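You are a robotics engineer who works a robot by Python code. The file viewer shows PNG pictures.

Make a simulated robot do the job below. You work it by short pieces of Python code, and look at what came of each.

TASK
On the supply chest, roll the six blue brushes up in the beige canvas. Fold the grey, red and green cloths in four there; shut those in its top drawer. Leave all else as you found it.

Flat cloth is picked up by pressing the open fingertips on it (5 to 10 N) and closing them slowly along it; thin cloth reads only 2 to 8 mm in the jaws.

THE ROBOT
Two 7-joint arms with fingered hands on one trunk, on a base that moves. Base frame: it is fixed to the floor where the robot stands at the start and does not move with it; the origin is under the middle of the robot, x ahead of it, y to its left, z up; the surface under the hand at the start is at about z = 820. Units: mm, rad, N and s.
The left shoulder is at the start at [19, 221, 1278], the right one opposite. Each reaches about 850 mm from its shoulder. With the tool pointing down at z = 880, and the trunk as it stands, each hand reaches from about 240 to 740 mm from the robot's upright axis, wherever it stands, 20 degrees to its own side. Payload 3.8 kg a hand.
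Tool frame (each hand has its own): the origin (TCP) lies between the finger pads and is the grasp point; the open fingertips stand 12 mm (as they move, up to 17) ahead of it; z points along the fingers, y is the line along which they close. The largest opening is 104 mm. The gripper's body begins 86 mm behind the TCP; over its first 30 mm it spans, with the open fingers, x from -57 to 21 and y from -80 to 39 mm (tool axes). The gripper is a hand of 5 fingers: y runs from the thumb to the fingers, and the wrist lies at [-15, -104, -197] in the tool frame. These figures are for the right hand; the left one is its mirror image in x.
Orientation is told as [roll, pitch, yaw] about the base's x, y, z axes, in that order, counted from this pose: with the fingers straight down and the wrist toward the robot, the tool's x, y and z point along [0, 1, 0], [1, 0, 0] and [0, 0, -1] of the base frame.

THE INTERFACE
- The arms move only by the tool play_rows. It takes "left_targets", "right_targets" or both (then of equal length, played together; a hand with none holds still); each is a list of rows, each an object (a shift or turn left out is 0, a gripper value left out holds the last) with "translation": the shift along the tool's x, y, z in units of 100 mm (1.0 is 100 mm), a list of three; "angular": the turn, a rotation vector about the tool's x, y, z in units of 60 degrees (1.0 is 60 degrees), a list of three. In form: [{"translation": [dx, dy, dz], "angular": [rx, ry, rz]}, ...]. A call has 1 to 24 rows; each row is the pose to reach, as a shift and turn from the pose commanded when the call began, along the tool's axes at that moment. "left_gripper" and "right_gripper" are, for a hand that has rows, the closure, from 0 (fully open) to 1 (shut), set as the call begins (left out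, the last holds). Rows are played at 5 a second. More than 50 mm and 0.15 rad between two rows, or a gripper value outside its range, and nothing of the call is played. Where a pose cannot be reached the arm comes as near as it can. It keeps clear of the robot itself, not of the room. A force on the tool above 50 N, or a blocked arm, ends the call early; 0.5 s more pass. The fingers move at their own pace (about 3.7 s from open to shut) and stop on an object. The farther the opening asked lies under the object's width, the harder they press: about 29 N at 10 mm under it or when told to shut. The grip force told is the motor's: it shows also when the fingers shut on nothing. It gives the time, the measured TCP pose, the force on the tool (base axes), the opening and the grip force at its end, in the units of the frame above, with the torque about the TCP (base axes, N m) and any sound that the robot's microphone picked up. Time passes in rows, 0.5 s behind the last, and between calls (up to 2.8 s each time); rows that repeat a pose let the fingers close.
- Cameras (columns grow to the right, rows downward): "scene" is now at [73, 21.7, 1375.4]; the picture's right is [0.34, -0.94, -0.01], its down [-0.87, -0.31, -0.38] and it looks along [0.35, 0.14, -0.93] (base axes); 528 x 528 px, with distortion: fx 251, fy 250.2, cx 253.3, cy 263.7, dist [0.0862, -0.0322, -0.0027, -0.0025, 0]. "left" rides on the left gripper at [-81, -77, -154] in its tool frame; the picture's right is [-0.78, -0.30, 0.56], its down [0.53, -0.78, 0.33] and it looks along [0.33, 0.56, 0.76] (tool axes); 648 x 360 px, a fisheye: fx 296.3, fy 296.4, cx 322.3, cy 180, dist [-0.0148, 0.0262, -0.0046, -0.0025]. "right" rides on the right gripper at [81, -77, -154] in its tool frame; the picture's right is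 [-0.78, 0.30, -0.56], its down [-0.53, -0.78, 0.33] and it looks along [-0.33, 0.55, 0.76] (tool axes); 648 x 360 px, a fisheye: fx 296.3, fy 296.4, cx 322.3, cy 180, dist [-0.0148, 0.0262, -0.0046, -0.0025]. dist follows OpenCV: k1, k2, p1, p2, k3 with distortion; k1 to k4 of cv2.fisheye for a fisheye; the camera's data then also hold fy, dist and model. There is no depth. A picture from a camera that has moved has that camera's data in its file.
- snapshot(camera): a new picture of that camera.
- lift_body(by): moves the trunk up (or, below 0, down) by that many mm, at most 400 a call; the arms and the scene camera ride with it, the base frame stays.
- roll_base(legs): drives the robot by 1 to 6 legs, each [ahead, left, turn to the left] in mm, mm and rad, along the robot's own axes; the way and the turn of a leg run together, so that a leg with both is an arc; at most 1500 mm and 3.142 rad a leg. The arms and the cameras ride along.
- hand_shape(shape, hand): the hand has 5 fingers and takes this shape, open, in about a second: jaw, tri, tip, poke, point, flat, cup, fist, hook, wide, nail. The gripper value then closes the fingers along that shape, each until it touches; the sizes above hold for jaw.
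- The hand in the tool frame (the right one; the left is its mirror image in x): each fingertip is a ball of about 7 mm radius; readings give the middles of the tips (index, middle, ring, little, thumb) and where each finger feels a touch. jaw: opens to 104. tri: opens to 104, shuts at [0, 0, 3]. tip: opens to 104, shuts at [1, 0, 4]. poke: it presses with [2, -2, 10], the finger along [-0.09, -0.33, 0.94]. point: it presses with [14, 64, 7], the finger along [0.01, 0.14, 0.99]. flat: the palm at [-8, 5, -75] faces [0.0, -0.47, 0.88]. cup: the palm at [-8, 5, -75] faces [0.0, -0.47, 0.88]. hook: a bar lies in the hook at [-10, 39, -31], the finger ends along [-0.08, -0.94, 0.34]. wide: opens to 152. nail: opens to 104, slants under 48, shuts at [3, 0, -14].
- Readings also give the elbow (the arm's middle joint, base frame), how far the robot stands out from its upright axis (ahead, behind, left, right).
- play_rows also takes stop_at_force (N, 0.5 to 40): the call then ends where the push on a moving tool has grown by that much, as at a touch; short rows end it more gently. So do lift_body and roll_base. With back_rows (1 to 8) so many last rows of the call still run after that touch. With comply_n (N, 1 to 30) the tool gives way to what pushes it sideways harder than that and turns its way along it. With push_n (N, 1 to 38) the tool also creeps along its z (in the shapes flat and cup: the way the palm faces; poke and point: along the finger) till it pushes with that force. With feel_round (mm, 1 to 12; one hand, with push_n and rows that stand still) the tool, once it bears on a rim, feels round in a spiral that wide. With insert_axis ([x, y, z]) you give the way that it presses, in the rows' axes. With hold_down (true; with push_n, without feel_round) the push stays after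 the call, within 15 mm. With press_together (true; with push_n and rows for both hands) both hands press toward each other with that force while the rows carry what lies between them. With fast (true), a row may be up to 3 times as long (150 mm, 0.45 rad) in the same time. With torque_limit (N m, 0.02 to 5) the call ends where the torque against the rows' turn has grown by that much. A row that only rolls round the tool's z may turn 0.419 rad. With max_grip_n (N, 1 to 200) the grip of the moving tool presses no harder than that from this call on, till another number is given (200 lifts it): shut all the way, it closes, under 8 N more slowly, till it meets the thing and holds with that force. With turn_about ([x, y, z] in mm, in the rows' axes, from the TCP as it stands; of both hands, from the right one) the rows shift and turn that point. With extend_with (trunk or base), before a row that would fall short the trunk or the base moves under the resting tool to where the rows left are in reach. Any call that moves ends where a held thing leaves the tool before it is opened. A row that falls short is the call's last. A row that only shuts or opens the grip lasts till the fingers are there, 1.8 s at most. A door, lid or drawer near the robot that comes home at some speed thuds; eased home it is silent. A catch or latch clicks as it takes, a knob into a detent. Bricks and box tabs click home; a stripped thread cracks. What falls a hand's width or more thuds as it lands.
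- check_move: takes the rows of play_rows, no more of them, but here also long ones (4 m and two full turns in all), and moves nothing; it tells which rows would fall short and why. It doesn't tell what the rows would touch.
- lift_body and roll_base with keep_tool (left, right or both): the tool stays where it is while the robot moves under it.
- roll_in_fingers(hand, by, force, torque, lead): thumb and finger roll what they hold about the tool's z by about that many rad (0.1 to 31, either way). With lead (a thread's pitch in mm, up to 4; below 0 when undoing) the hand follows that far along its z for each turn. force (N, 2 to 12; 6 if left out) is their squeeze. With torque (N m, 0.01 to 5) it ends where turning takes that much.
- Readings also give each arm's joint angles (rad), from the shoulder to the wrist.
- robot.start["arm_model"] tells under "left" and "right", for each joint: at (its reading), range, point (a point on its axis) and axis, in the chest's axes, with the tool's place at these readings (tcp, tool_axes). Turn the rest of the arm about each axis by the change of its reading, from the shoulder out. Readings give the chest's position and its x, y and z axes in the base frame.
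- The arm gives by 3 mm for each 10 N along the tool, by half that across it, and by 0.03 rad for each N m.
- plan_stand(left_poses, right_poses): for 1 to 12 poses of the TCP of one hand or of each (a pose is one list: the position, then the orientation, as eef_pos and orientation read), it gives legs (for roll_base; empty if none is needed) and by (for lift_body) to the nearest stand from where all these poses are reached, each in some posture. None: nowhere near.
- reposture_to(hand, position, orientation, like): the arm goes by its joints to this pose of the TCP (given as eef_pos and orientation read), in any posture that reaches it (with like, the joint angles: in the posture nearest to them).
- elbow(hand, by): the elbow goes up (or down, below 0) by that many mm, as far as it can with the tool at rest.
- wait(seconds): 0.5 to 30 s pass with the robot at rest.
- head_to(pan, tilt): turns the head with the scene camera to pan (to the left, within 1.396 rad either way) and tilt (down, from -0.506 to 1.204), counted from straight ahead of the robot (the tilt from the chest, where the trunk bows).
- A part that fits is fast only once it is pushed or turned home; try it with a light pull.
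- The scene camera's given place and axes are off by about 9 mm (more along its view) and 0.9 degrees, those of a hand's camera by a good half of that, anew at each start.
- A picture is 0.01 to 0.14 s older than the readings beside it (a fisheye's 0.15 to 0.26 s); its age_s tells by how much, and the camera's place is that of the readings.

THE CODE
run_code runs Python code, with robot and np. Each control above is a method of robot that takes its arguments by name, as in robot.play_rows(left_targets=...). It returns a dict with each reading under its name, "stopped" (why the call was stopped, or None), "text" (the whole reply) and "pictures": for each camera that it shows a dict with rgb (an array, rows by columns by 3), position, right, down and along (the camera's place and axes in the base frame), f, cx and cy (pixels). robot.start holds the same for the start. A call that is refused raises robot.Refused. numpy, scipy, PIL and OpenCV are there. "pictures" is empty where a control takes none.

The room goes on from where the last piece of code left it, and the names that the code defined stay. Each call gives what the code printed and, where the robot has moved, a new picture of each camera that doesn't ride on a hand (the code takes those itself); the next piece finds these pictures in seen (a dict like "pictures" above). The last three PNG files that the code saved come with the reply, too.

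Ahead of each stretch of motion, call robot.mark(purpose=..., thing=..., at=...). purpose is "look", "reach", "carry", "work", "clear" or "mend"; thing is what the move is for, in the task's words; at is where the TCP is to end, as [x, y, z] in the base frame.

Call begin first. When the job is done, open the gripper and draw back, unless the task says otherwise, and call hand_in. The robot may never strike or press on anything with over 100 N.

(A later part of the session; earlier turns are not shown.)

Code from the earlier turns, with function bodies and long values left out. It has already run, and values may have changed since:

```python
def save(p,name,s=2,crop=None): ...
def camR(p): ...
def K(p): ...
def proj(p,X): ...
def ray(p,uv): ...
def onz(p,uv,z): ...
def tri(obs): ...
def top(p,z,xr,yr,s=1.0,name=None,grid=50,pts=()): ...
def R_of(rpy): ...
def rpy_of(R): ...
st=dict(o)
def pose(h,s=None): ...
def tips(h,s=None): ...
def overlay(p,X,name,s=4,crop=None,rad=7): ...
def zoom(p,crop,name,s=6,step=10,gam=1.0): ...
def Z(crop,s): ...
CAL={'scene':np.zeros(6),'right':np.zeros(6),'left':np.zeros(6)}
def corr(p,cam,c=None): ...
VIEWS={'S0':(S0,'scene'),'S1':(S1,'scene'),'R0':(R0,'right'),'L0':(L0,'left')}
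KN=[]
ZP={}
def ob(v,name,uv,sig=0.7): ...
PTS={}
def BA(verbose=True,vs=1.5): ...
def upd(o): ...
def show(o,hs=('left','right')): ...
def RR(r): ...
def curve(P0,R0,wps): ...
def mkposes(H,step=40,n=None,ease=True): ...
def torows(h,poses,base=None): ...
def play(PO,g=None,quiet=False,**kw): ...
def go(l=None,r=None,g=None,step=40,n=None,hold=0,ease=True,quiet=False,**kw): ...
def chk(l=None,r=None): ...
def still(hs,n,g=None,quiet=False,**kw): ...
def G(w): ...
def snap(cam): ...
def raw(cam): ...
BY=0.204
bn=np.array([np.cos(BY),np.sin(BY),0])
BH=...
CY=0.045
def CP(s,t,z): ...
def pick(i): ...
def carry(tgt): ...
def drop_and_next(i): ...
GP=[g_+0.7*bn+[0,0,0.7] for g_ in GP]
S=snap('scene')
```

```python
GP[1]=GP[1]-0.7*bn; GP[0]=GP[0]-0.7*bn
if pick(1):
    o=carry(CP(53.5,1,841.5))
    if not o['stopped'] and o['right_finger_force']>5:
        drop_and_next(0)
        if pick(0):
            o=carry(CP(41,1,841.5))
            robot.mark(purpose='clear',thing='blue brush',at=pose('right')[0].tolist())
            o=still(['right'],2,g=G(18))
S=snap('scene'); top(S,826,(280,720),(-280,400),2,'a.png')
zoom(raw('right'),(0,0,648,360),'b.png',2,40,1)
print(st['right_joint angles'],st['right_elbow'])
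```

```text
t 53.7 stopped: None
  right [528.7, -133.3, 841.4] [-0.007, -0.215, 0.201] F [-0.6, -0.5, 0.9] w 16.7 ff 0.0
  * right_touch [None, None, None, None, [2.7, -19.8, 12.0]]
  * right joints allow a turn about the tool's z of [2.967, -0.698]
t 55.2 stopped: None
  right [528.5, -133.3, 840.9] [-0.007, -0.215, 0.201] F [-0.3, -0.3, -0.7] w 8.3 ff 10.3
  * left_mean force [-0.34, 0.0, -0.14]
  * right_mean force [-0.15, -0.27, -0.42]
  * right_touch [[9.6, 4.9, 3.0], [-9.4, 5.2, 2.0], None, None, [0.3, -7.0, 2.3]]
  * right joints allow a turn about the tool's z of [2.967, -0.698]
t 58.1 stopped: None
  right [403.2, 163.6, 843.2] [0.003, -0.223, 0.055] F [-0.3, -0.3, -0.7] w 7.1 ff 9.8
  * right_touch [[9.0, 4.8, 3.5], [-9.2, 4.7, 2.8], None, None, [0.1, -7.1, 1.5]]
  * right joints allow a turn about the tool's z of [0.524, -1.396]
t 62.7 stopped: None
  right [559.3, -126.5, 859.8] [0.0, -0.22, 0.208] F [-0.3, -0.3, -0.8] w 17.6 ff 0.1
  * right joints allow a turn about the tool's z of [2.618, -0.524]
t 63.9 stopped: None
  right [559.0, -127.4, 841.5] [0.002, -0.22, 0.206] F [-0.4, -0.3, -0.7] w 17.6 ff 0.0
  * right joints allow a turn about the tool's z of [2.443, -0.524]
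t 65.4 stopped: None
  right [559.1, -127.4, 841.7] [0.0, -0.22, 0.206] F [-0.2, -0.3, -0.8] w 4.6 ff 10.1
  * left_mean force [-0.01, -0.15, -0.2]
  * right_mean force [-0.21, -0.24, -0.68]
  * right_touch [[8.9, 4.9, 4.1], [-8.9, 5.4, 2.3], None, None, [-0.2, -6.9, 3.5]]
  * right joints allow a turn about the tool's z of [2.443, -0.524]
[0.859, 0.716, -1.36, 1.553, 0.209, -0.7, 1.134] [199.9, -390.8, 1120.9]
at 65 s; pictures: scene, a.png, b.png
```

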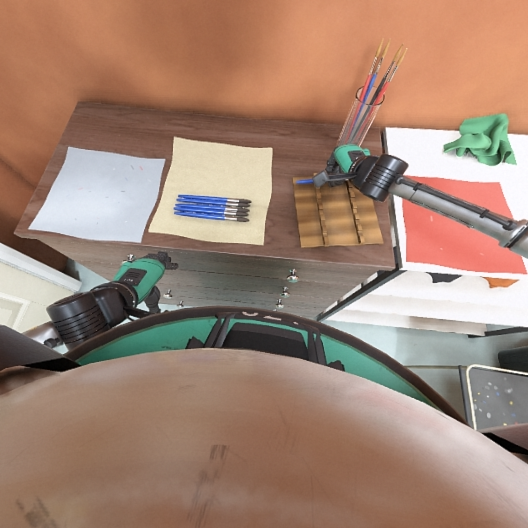

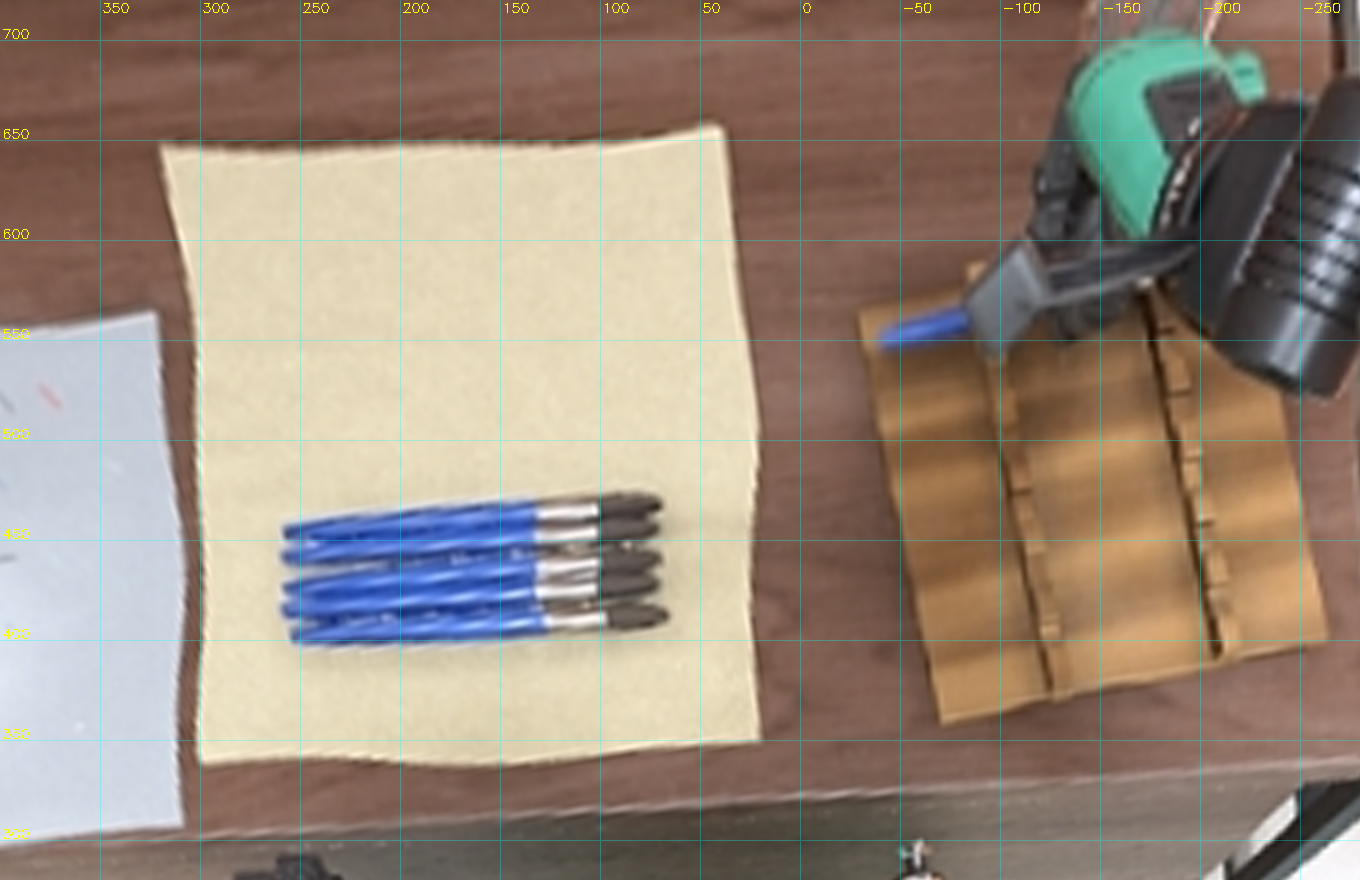

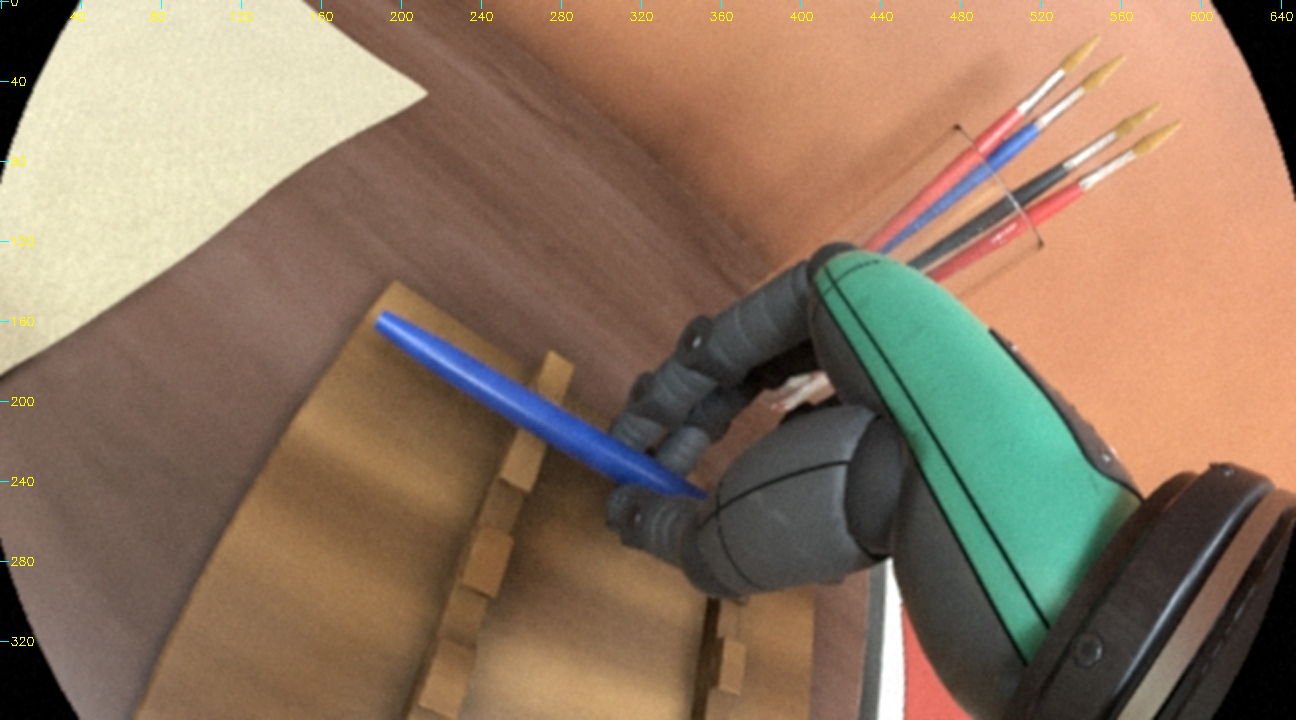

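```python
o=carry(CP(40,1,841.5))
robot.mark(purpose='clear',thing='blue brush',at=pose('right')[0].tolist())
o=still(['right'],2,g=G(18))
S=snap('scene'); top(S,821,(280,720),(-280,400),2,'a.png')
zoom(raw('right'),(0,0,648,360),'b.png',2,40,1)
print(st['right_joint angles'],st['right_elbow'])
```

```text
t 68.2 stopped: None
  right [391.6, 164.4, 842.4] [0.0, -0.218, 0.042] F [-0.2, -0.5, -0.8] w 4.6 ff 9.6
  * right_touch [[9.1, 4.9, 4.1], [-9.4, 5.1, 2.2], None, None, [0.2, -7.2, 3.0]]
  * right joints allow a turn about the tool's z of [0.349, -1.571]
t 69.9 stopped: None
  right [391.7, 164.6, 842.1] [0.002, -0.218, 0.042] F [-0.2, -0.3, -0.8] w 18.3 ff 0.0
  * left_mean force [-0.01, 0.18, -0.1]
  * right_mean force [-0.14, -0.3, -0.78]
  * right joints allow a turn about the tool's z of [0.349, -1.571]
[0.709, -0.037, -1.538, 1.442, -0.187, -1.44, 1.529] [202.0, -181.1, 1051.8]
at 70 s; pictures: scene, a.png, b.png
```

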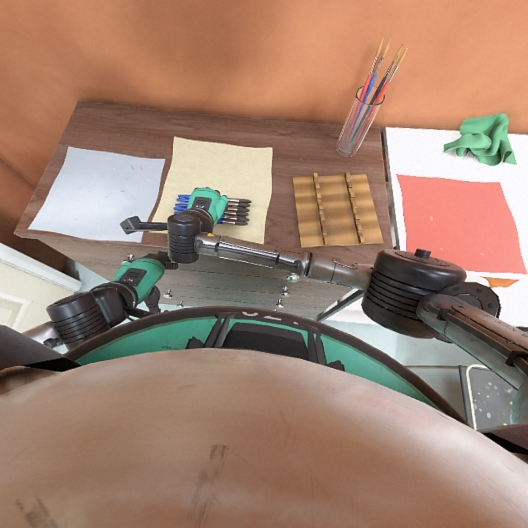

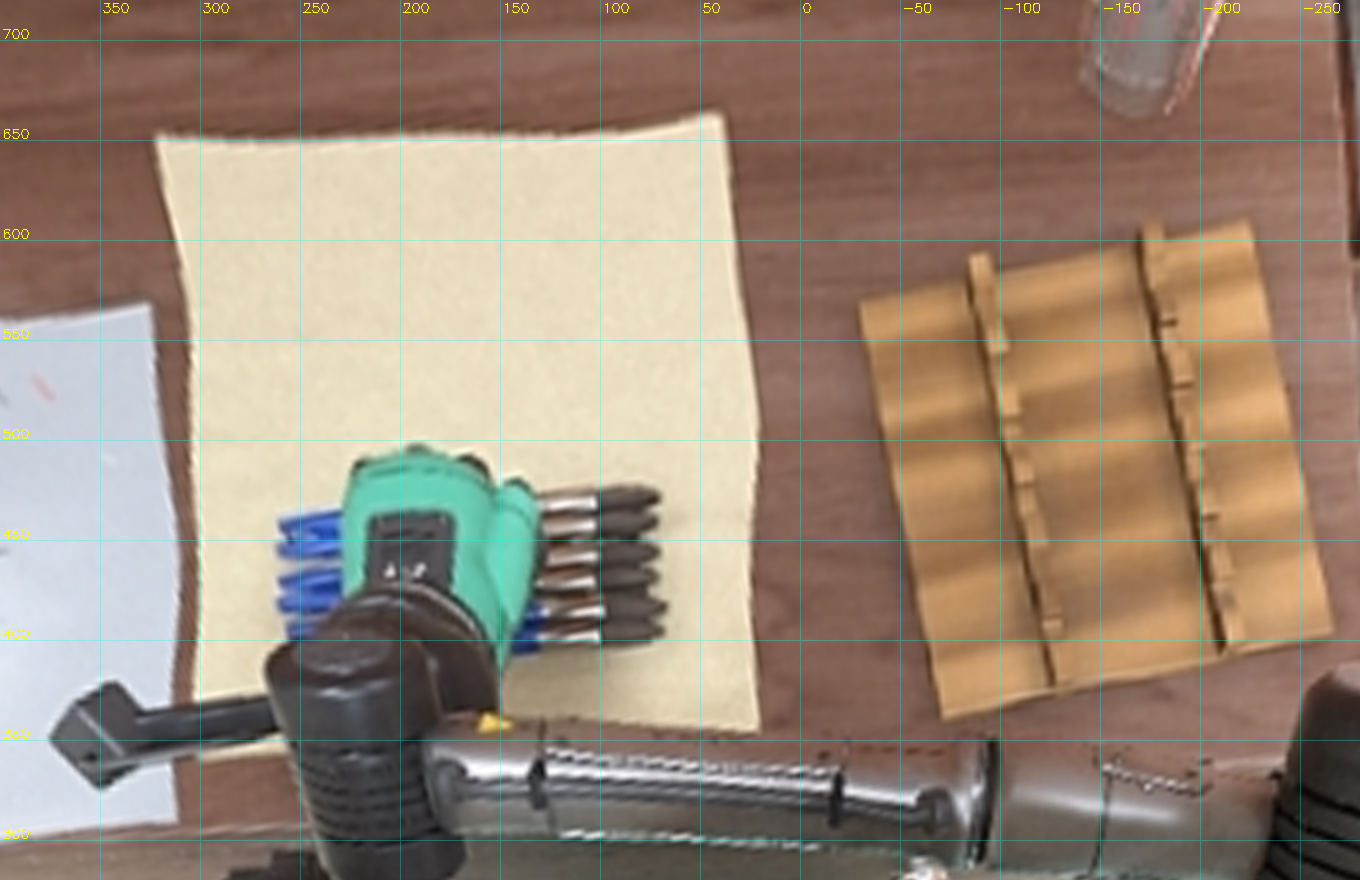

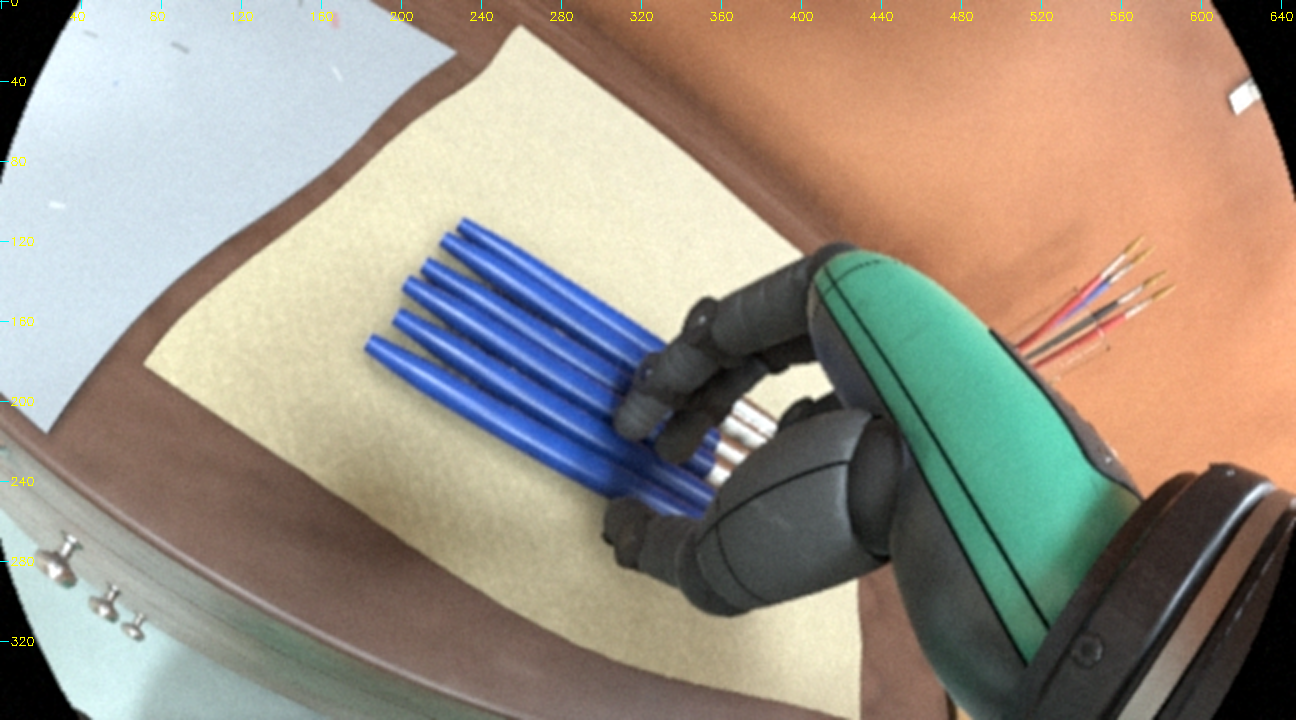

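```python
robot.mark(purpose='reach',thing='beige canvas',at=[378,44,848])
o=upd(robot.hand_shape(shape='tri',hand='left'))
P,R=pose('right'); PL,RL=pose('left')
o=go(l=[(PL+[0,10,25],None),(PL+[25,45,48],None),([335,281,872],[0,0,CY]),([367.5,281,848],None)],
     r=[(P+[0,0,22],None),([388,100,878],[0,-0.1,CY]),([380,48,866],[0,0,CY]),([378,44,848],None)],g=G(28),n=13)
print(o['left_fingertips'],o['right_fingertips'])
Lr=raw('left');Rr=raw('right');S=snap('scene')
def foot(h,z=820): 
    t=tips(h); t2=t.copy(); t2[:,2]=z; return t2[[0,1,4]]
overlay(corr(Lr,'left'),np.r_[tips('left'),foot('left')],'a.png',2.4,rad=3)
overlay(corr(Rr,'right'),np.r_[tips('right'),foot('right')],'b.png',2.4,rad=3)
```

```text
t 71.7 stopped: None
  left [207.3, 224.0, 845.1] [0.004, -0.007, 0.002] F [0.2, 0.1, -0.2] w 52.5 ff 0.2
  right [391.6, 164.5, 864.4] [0.002, -0.216, 0.042] F [-0.1, -0.3, -0.8] w 27.6 ff 0.0
  * left hand out of reach, approached as far as the arm can row 2 (row 2: joint 4 at its end (1 is at the shoulder); short by 14.0 mm and 0.0 rad)
  * left joints allow a turn about the tool's z of [0.349, -1.222]
  * right joints allow a turn about the tool's z of [0.524, -1.571]
[[-8.8, 30.1, 3.7], [8.9, 33.8, 3.3], [23.5, -6.9, -55.2], [35.9, -8.4, -60.2], [0.0, -34.2, 2.8]] [[8.6, 21.0, 3.7], [-7.9, 21.1, 3.1], [-24.7, -7.0, -56.2], [-35.8, -7.7, -62.1], [-0.5, -21.1, 2.3]]
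at 72 s; pictures: scene, a.png, b.png
```

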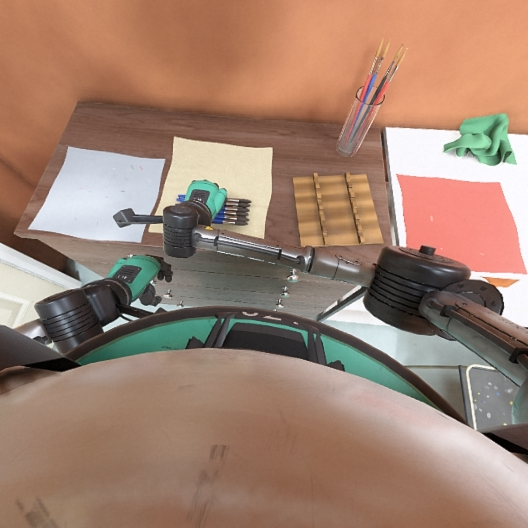

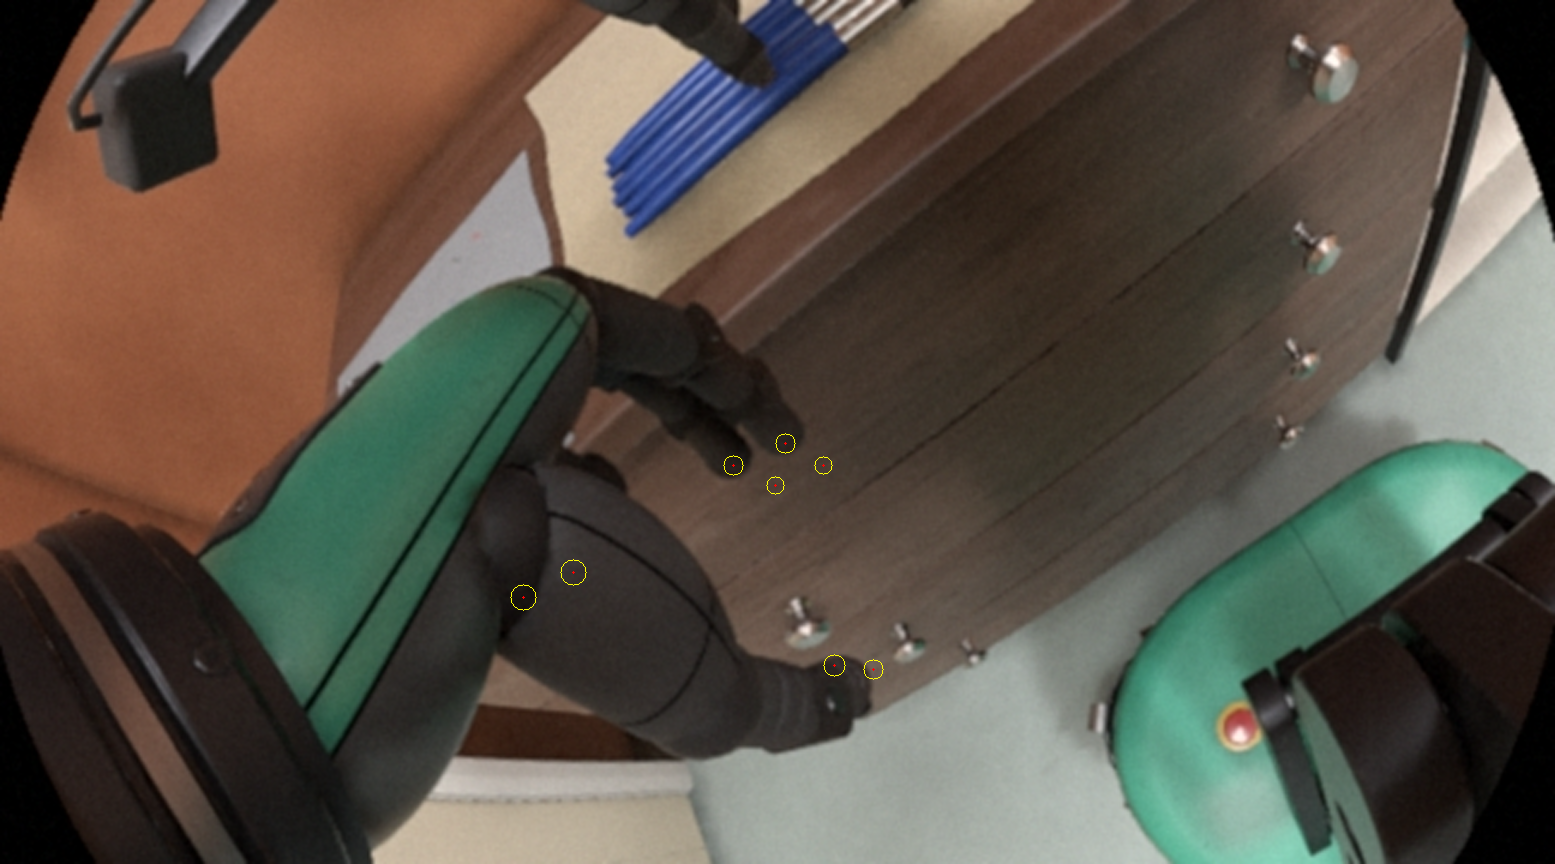

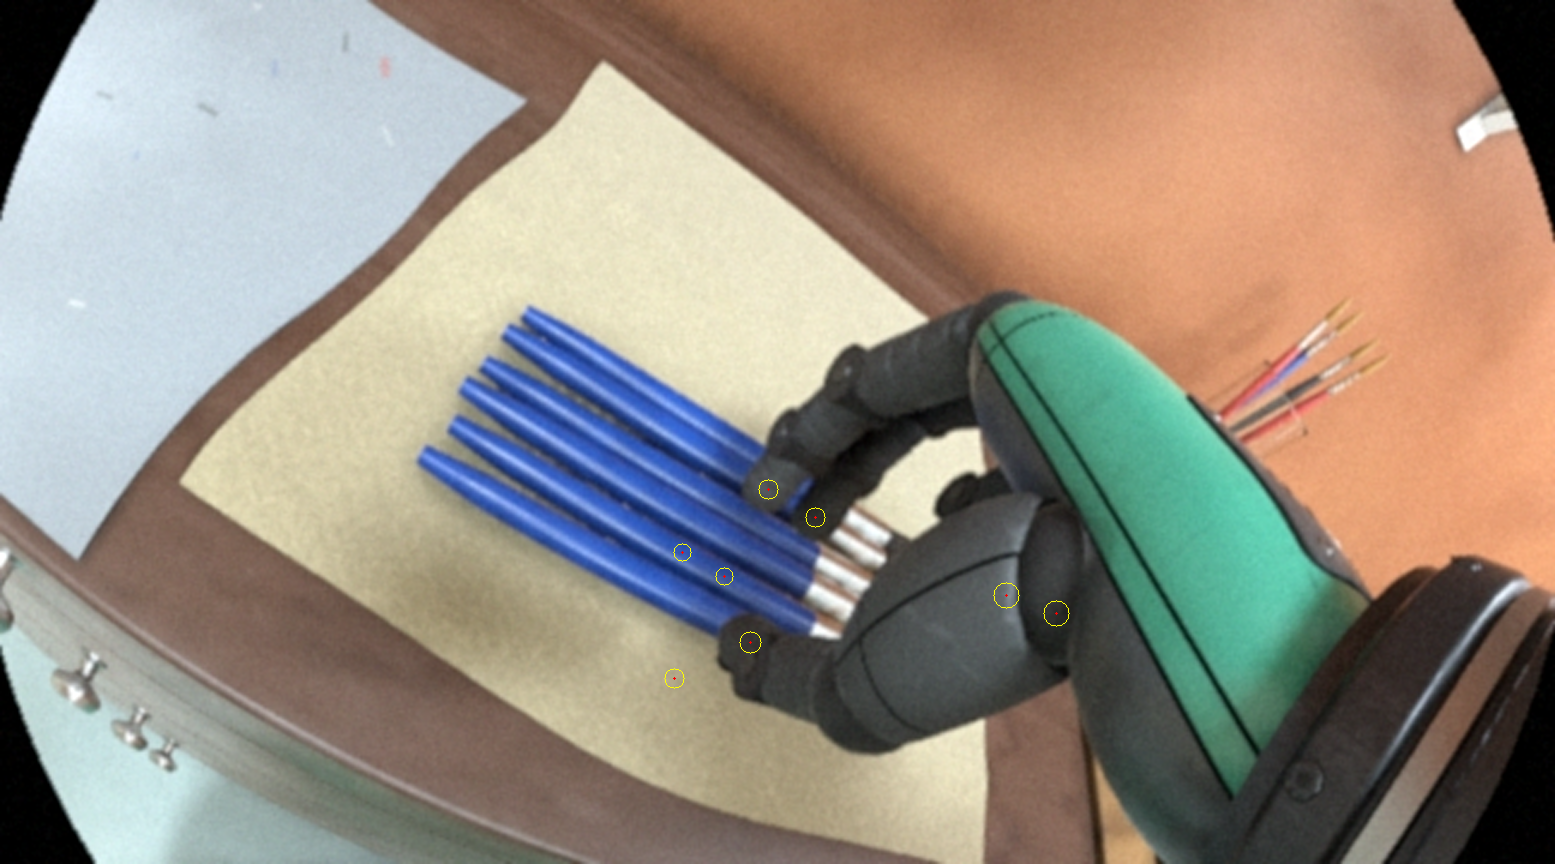

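```python
def bad(o): return bool(o['stopped']) or any(('out of reach' in k or 'short' in k) for k in o)
def play(PO,g=None,quiet=False,check=True,**kw):
    N=len(next(iter(PO.values()))); k=int(np.ceil(N/24)); m=int(np.ceil(N/k)); base={h:pose(h) for h in PO}
    for i in range(0,N,m):
        a={h+'_targets':torows(h,PO[h][i:i+m],base[h]) for h in PO}
        if check and i==0 and N>3:
            t=robot.check_move(**a)['text']
            if 'short' in t or 'out of' in t: raise RuntimeError('check: '+t)
        if g is not None and i==0:
            for h in PO:
                gv=g.get(h) if isinstance(g,dict) else g
                if gv is not None: a[h+'_gripper']=float(gv)
        o=upd(robot.play_rows(**a,**kw)); base={h:PO[h][min(i+m,N)-1] for h in PO}
        if bad(o): break
    if not quiet or bad(o): show(o,tuple(PO))
    return o
def show(o,hs=('left','right')):
    print('t',o.get('clock'),'stopped:',o.get('stopped'))
    for h in hs:
        print(' ',h,o[h+'_eef_pos'],o[h+'_orientation'],'F',o[h+'_force'],'w',o[h+'_width'],'ff',o[h+'_finger_force'])
    known=set(robot.start.keys())
    for k,v in o.items():
        if k not in known and 'joints allow' not in k and not k.startswith('stopped in') and not('mean force' in k and k.split('_')[0] not in hs): print('  *',k,v)
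print(robot.check_move(left_targets=torows('left',[(np.array([260,245,858.]),R_of([0,0,0.02])),(np.array([367.5,281,848.]),R_of([0,0,CY]))]))['text'])
```

```text
every row is in reach
left fingertips at the last pose, as now bent (base frame): [[390.0, 273.0, 844.0], [392.0, 291.0, 844.0], [360.0, 305.0, 903.0], [358.0, 316.0, 909.0], [343.0, 280.0, 845.0]]
at 72 s; pictures: scene
```

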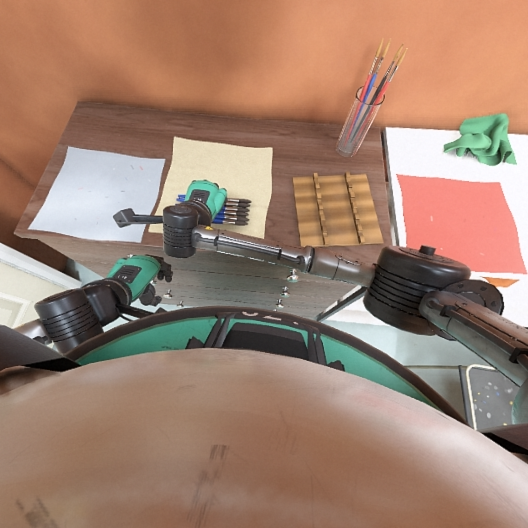

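```python
robot.mark(purpose='reach',thing='beige canvas',at=[378,44,848])
o=go(l=[([255,245,854],[0,0,0.02]),([335,278,860],[0,0,CY]),([367.5,281,848],None)],
     r=[([388,105,872],[0,-0.1,CY]),([380,50,864],[0,0,CY]),([378,44,848],None)],g=G(28),n=9)
print(o['left_fingertips'],o['right_fingertips'])
Lr=raw('left');Rr=raw('right');S=snap('scene')
overlay(corr(Lr,'left'),np.r_[tips('left'),foot('left')],'a.png',2.4,rad=3)
overlay(corr(Rr,'right'),np.r_[tips('right'),foot('right')],'b.png',2.4,rad=3)
```

```text
t 74.3 stopped: None
  left [368.3, 281.6, 848.2] [0.0, 0.002, 0.04] F [-0.2, 0.1, -0.4] w 28.8 ff 0.0
  right [378.2, 44.5, 848.1] [0.0, 0.0, 0.047] F [0.0, -0.1, -0.1] w 27.6 ff 0.2
[[-7.3, 20.5, 3.8], [9.2, 20.9, 3.1], [25.8, -6.4, -55.3], [36.6, -7.3, -61.5], [-0.1, -21.9, 3.3]] [[8.6, 21.0, 3.7], [-7.9, 21.1, 3.1], [-24.7, -7.0, -56.2], [-35.8, -7.7, -62.1], [-0.5, -21.1, 2.3]]
at 74 s; pictures: scene, a.png, b.png
```

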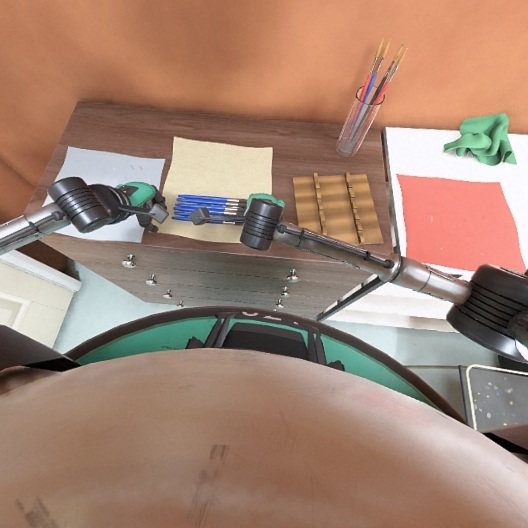

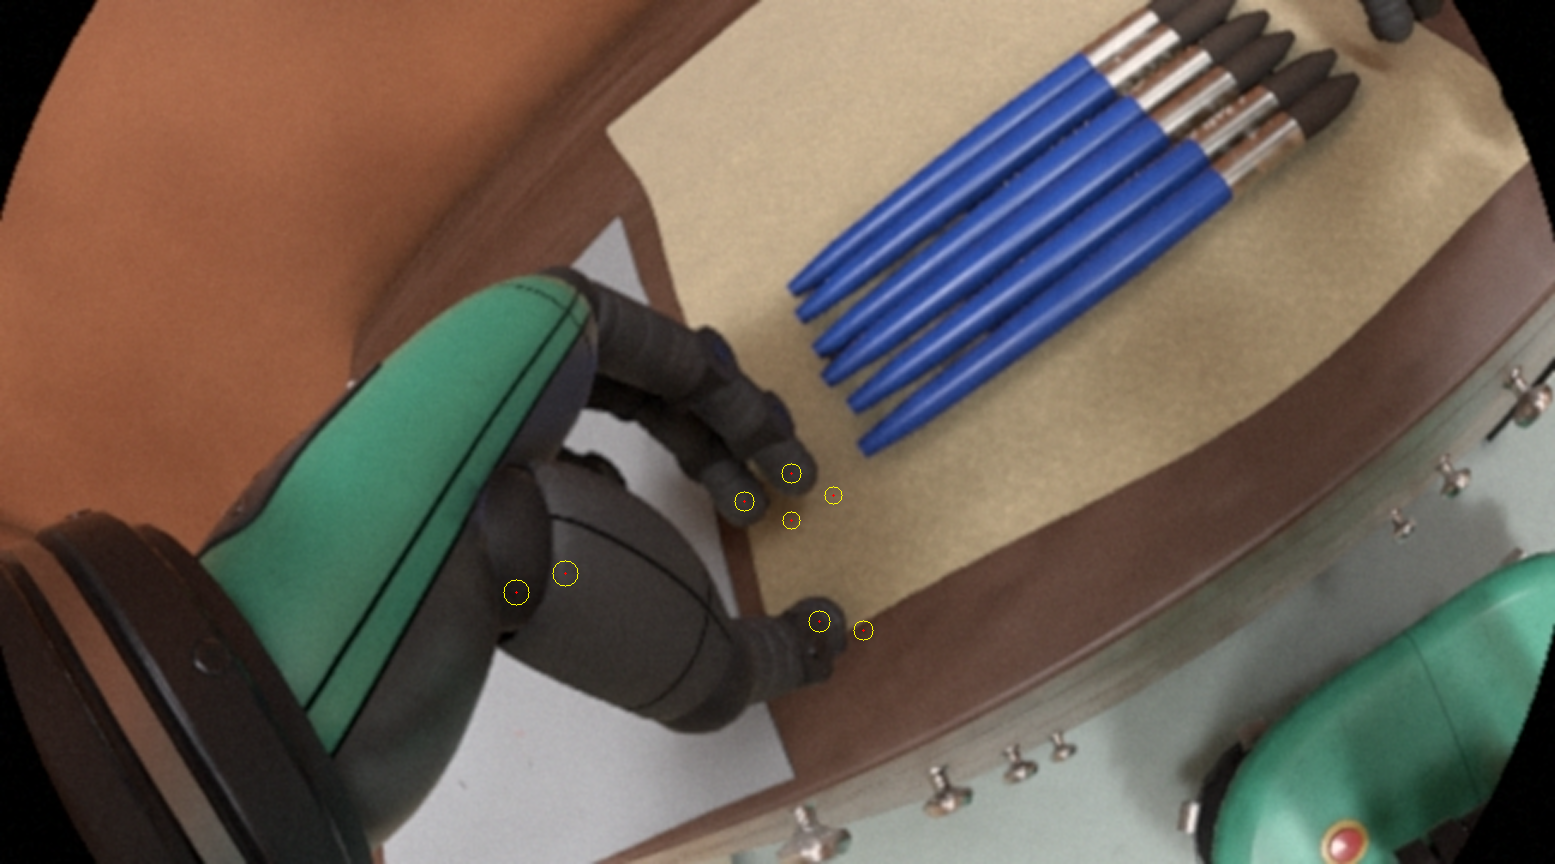

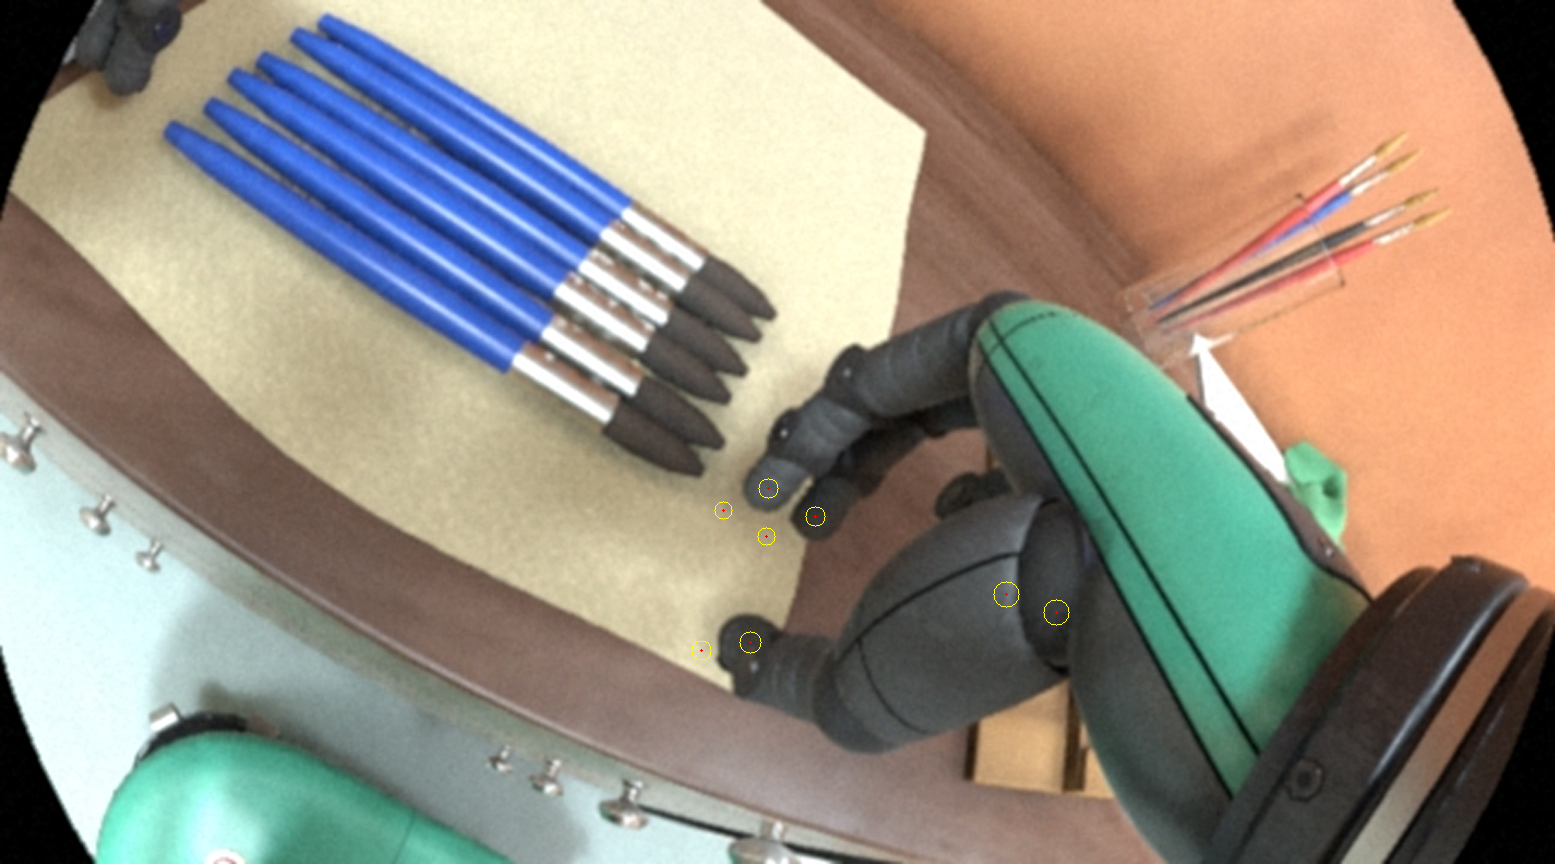

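```python
VIEWS['L2']=(Lr,'left');VIEWS['R3']=(Rr,'right'); a=Z((0,0),2.4)
for i,(u,w) in enumerate(zip([(863,451),(852,406),(826,381),(817,352),(800,317),(791,290)],[(168,129),(208,104),(232,75),(261,58),(295,34),(324,19)])):
    ob('L2','p%d'%i,a(*u),1);ob('R3','p%d'%i,a(*w),1); ZP['p%d'%i]=825
ob('L2','q0',a(1358,76),1);ob('R3','q0',a(703,472),1);ob('L2','q1',a(1335,52),1);ob('R3','q1',a(724,444),1);ob('L2','q2',a(1293,33),1);ob('R3','q2',a(729,399),1);ob('L2','q3',a(1267,12),1);ob('R3','q3',a(747,372),1)
ob('L2','gFR',a(620,216),1);ob('L2','k1',a(1530,405),1.5)
t=tips('left'); KN.append(('L2',t[0],np.array(a(790,470)),1.0));KN.append(('L2',t[1],np.array(a(742,503)),1.0))
BA(False); print(CAL)
for k in ['p0','p5','q0','q3','gFR']: print(k,PTS[k])
print('L edge',onz(corr(Lr,'left'),[a(850,627),a(900,601),a(765,605),a(750,540)],820))
print('R edge',onz(corr(Rr,'right'),[a(730,690),a(650,645),a(788,620),a(805,545)],820))
print(foot('left'),foot('right'))
```

```text
{'scene': array([ 0.003, -0.011,  0.013,  3.056,  3.294,  2.668]), 'right': array([-0.001, -0.005, -0.002, -1.78 ,  0.286,  6.159]), 'left': array([ 0.015,  0.001, -0.008, -2.25 ,  3.504,  2.527])}
p0 [389.051 258.092 825.047]
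p5 [458.306 259.598 824.94 ]
q0 [399.3    68.599 834.286]
q3 [438.863  69.556 832.927]
gFR [571.084 326.252 821.414]
L edge [[348.97  284.345 820.   ]
 [349.34  267.305 820.   ]
 [367.318 309.372 820.   ]
 [389.876 307.902 820.   ]]
R edge [[351.174  29.754 820.   ]
 [351.289  57.226 820.   ]
 [379.578  19.987 820.   ]
 [405.061  23.518 820.   ]]
[[389.068 275.125 820.   ]
 [388.809 291.628 820.   ]
 [346.415 280.624 820.   ]] [[398.773  54.077 820.   ]
 [399.648  37.6   820.   ]
 [357.147  43.009 820.   ]]
at 74 s; pictures: none, as the robot has not moved
```

```python
robot.mark(purpose='reach',thing='beige canvas',at=[377,43,831])
o=go(l=[([375.5,286,839],[0,0,CY]),([376,287,834],None)],r=[([377.3,43,839],[0,0,CY]),([377,43,834],None)],n=3,ease=False)
o=still(['left','right'],4,push_n=6)
robot.mark(purpose='work',thing='beige canvas',at=[377,43,831])
o=still(['left','right'],7,g=1.0,push_n=6,max_grip_n=7)
print(o['left_fingertips'],o['right_fingertips'])
def hands(crop=(120,60,520,360),s=3,gam=0.8):
    zoom(raw('left'),(648-crop[2],crop[1],648-crop[0],crop[3]),'a.png',s,40,gam); zoom(raw('right'),crop,'b.png',s,40,gam)
hands()
```

```text
t 75.4 stopped: None
  left [375.8, 286.6, 834.5] [0.0, 0.0, 0.049] F [-0.3, -0.5, 0.4] w 28.8 ff 0.1
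  right [376.8, 42.3, 834.5] [0.0, 0.0, 0.046] F [0.0, -0.2, -0.1] w 27.6 ff 0.1
t 76.8 stopped: None
  left [376.3, 285.5, 832.7] [-0.002, -0.007, 0.049] F [1.2, 0.0, 4.0] w 27.3 ff 2.6
  right [377.3, 43.0, 831.8] [0.002, 0.0, 0.047] F [-0.2, -0.9, 8.2] w 27.2 ff 0.1
  * left_mean force [0.09, 0.45, 4.39]
  * right_mean force [-0.13, -0.82, 5.16]
  * right_touch [None, None, None, None, [2.7, -25.1, 11.8]]
t 80.1 stopped: None
  left [376.3, 285.9, 832.7] [-0.003, -0.009, 0.049] F [1.5, -0.5, 5.4] w 5.7 ff 6.8
  right [376.7, 43.3, 832.4] [0.002, -0.002, 0.047] F [-0.5, 0.5, 5.8] w 0.0 ff 7.2
  * left_mean force [1.75, 0.19, 6.47]
  * right_mean force [-0.49, 0.55, 5.58]
[[-7.5, 8.2, 2.4], [8.9, 7.3, 3.3], [25.1, -3.5, -64.9], [36.7, -4.8, -71.5], [-0.2, -4.8, 0.7]] [[8.5, 0.0, 2.9], [-9.4, 3.1, 4.1], [-25.3, -4.6, -65.1], [-36.8, -6.1, -70.4], [-0.1, -6.7, 3.9]]
at 80 s; pictures: scene, a.png, b.png
```

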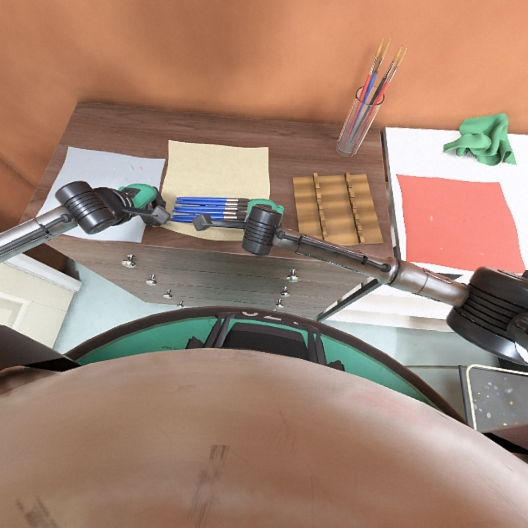

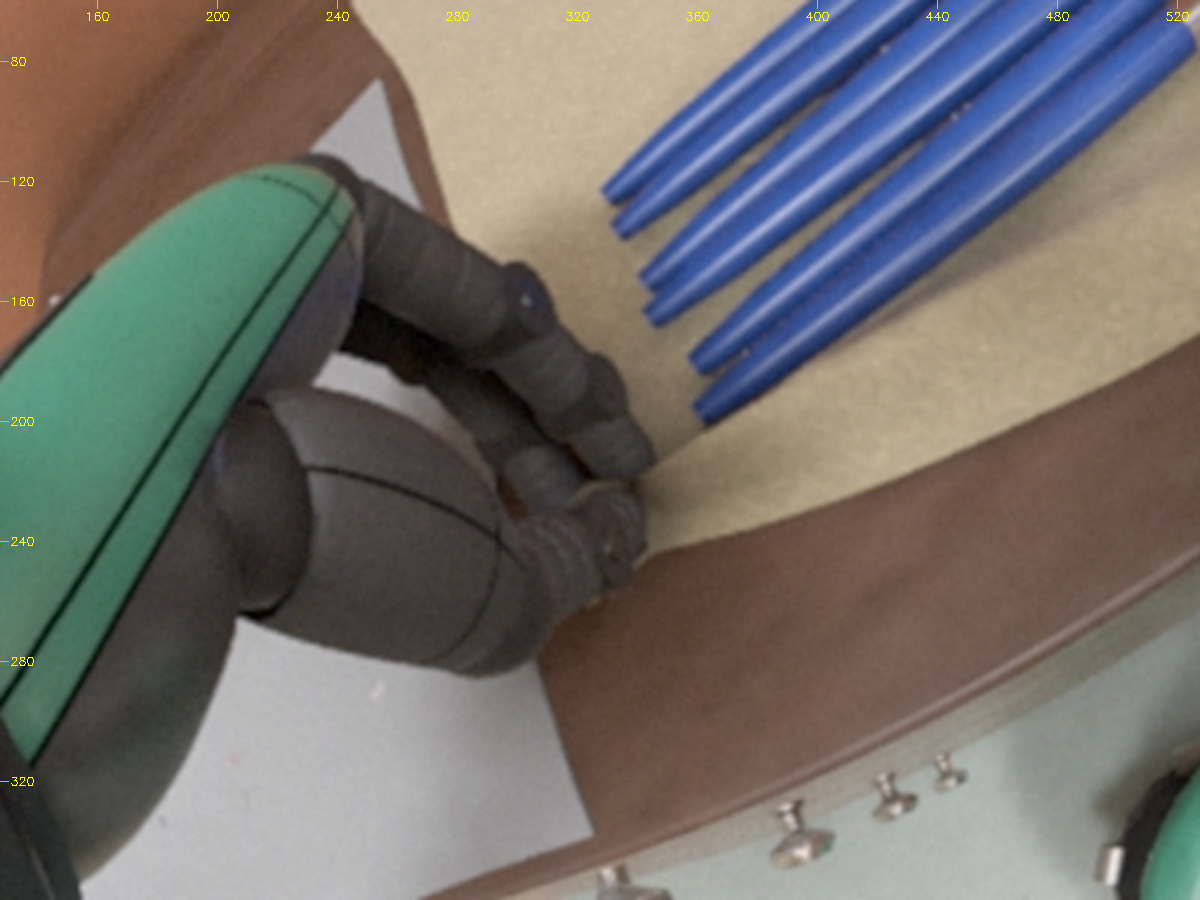

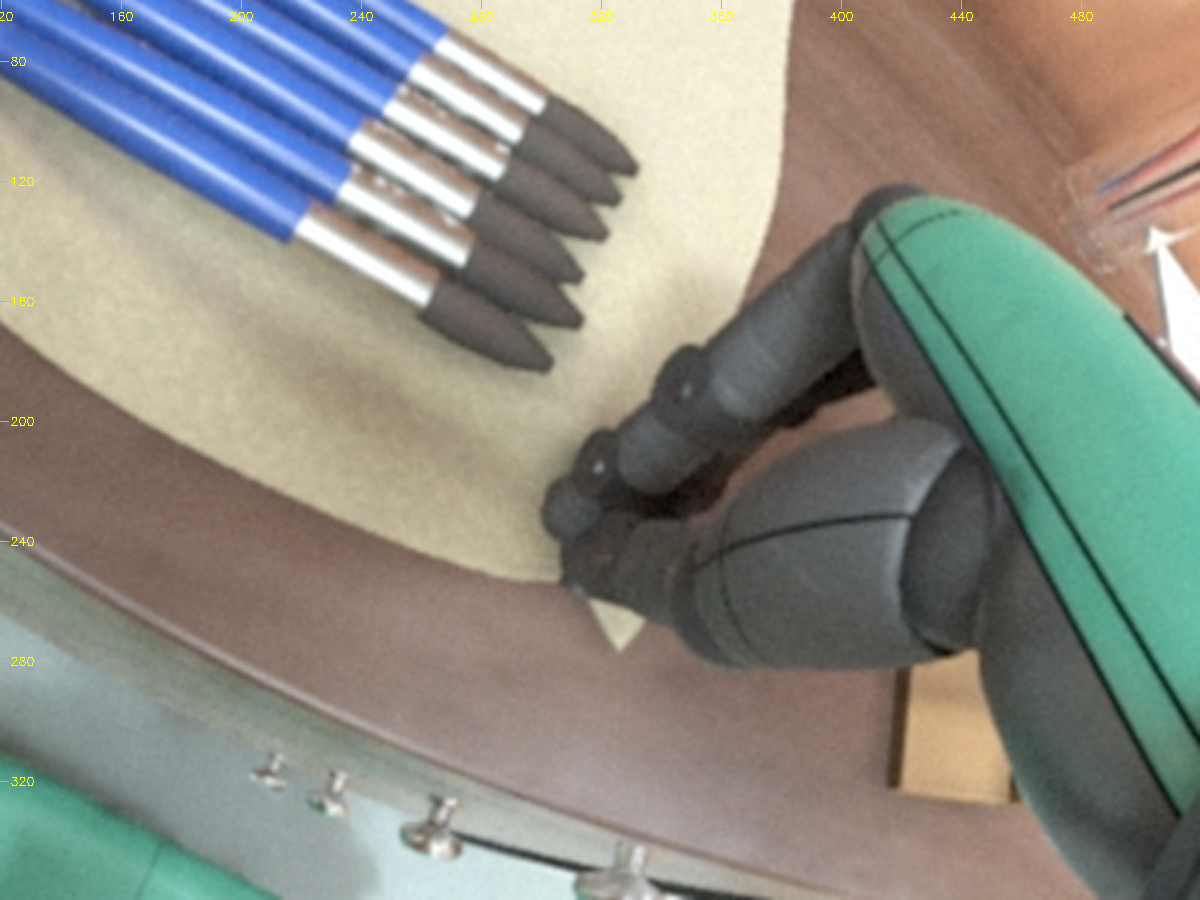

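```python
robot.mark(purpose='work',thing='beige canvas',at=[381,43,846])
PL,_=pose('left');PR,_=pose('right')
o=go(l=[(PL+[5,0,13],None)],r=[(PR+[5,0,13],None)],n=3,ease=False)
print(o['left_fingertips'],o['right_fingertips'])
hands((0,0,648,360),2.3)
S=snap('scene'); top(S,821,(280,720),(-280,400),2,'c.png')
```

```text
t 81.2 stopped: None
  left [380.4, 286.0, 842.6] [0.0, -0.002, 0.049] F [0.0, 0.1, -0.6] w 5.5 ff 7.0
  right [382.1, 42.9, 841.6] [0.0, 0.0, 0.047] F [0.1, -0.1, -0.1] w 0.0 ff 6.6
[[-7.5, 8.2, 2.4], [8.2, 6.9, 2.3], [25.1, -3.5, -64.9], [36.7, -4.8, -71.5], [-0.2, -4.8, 0.7]] [[9.9, 2.2, 3.6], [-8.4, 2.0, 3.5], [-25.4, -3.8, -64.9], [-36.6, -5.9, -70.8], [0.3, -3.5, 3.5]]
at 81 s; pictures: scene, a.png, b.png, c.png
```

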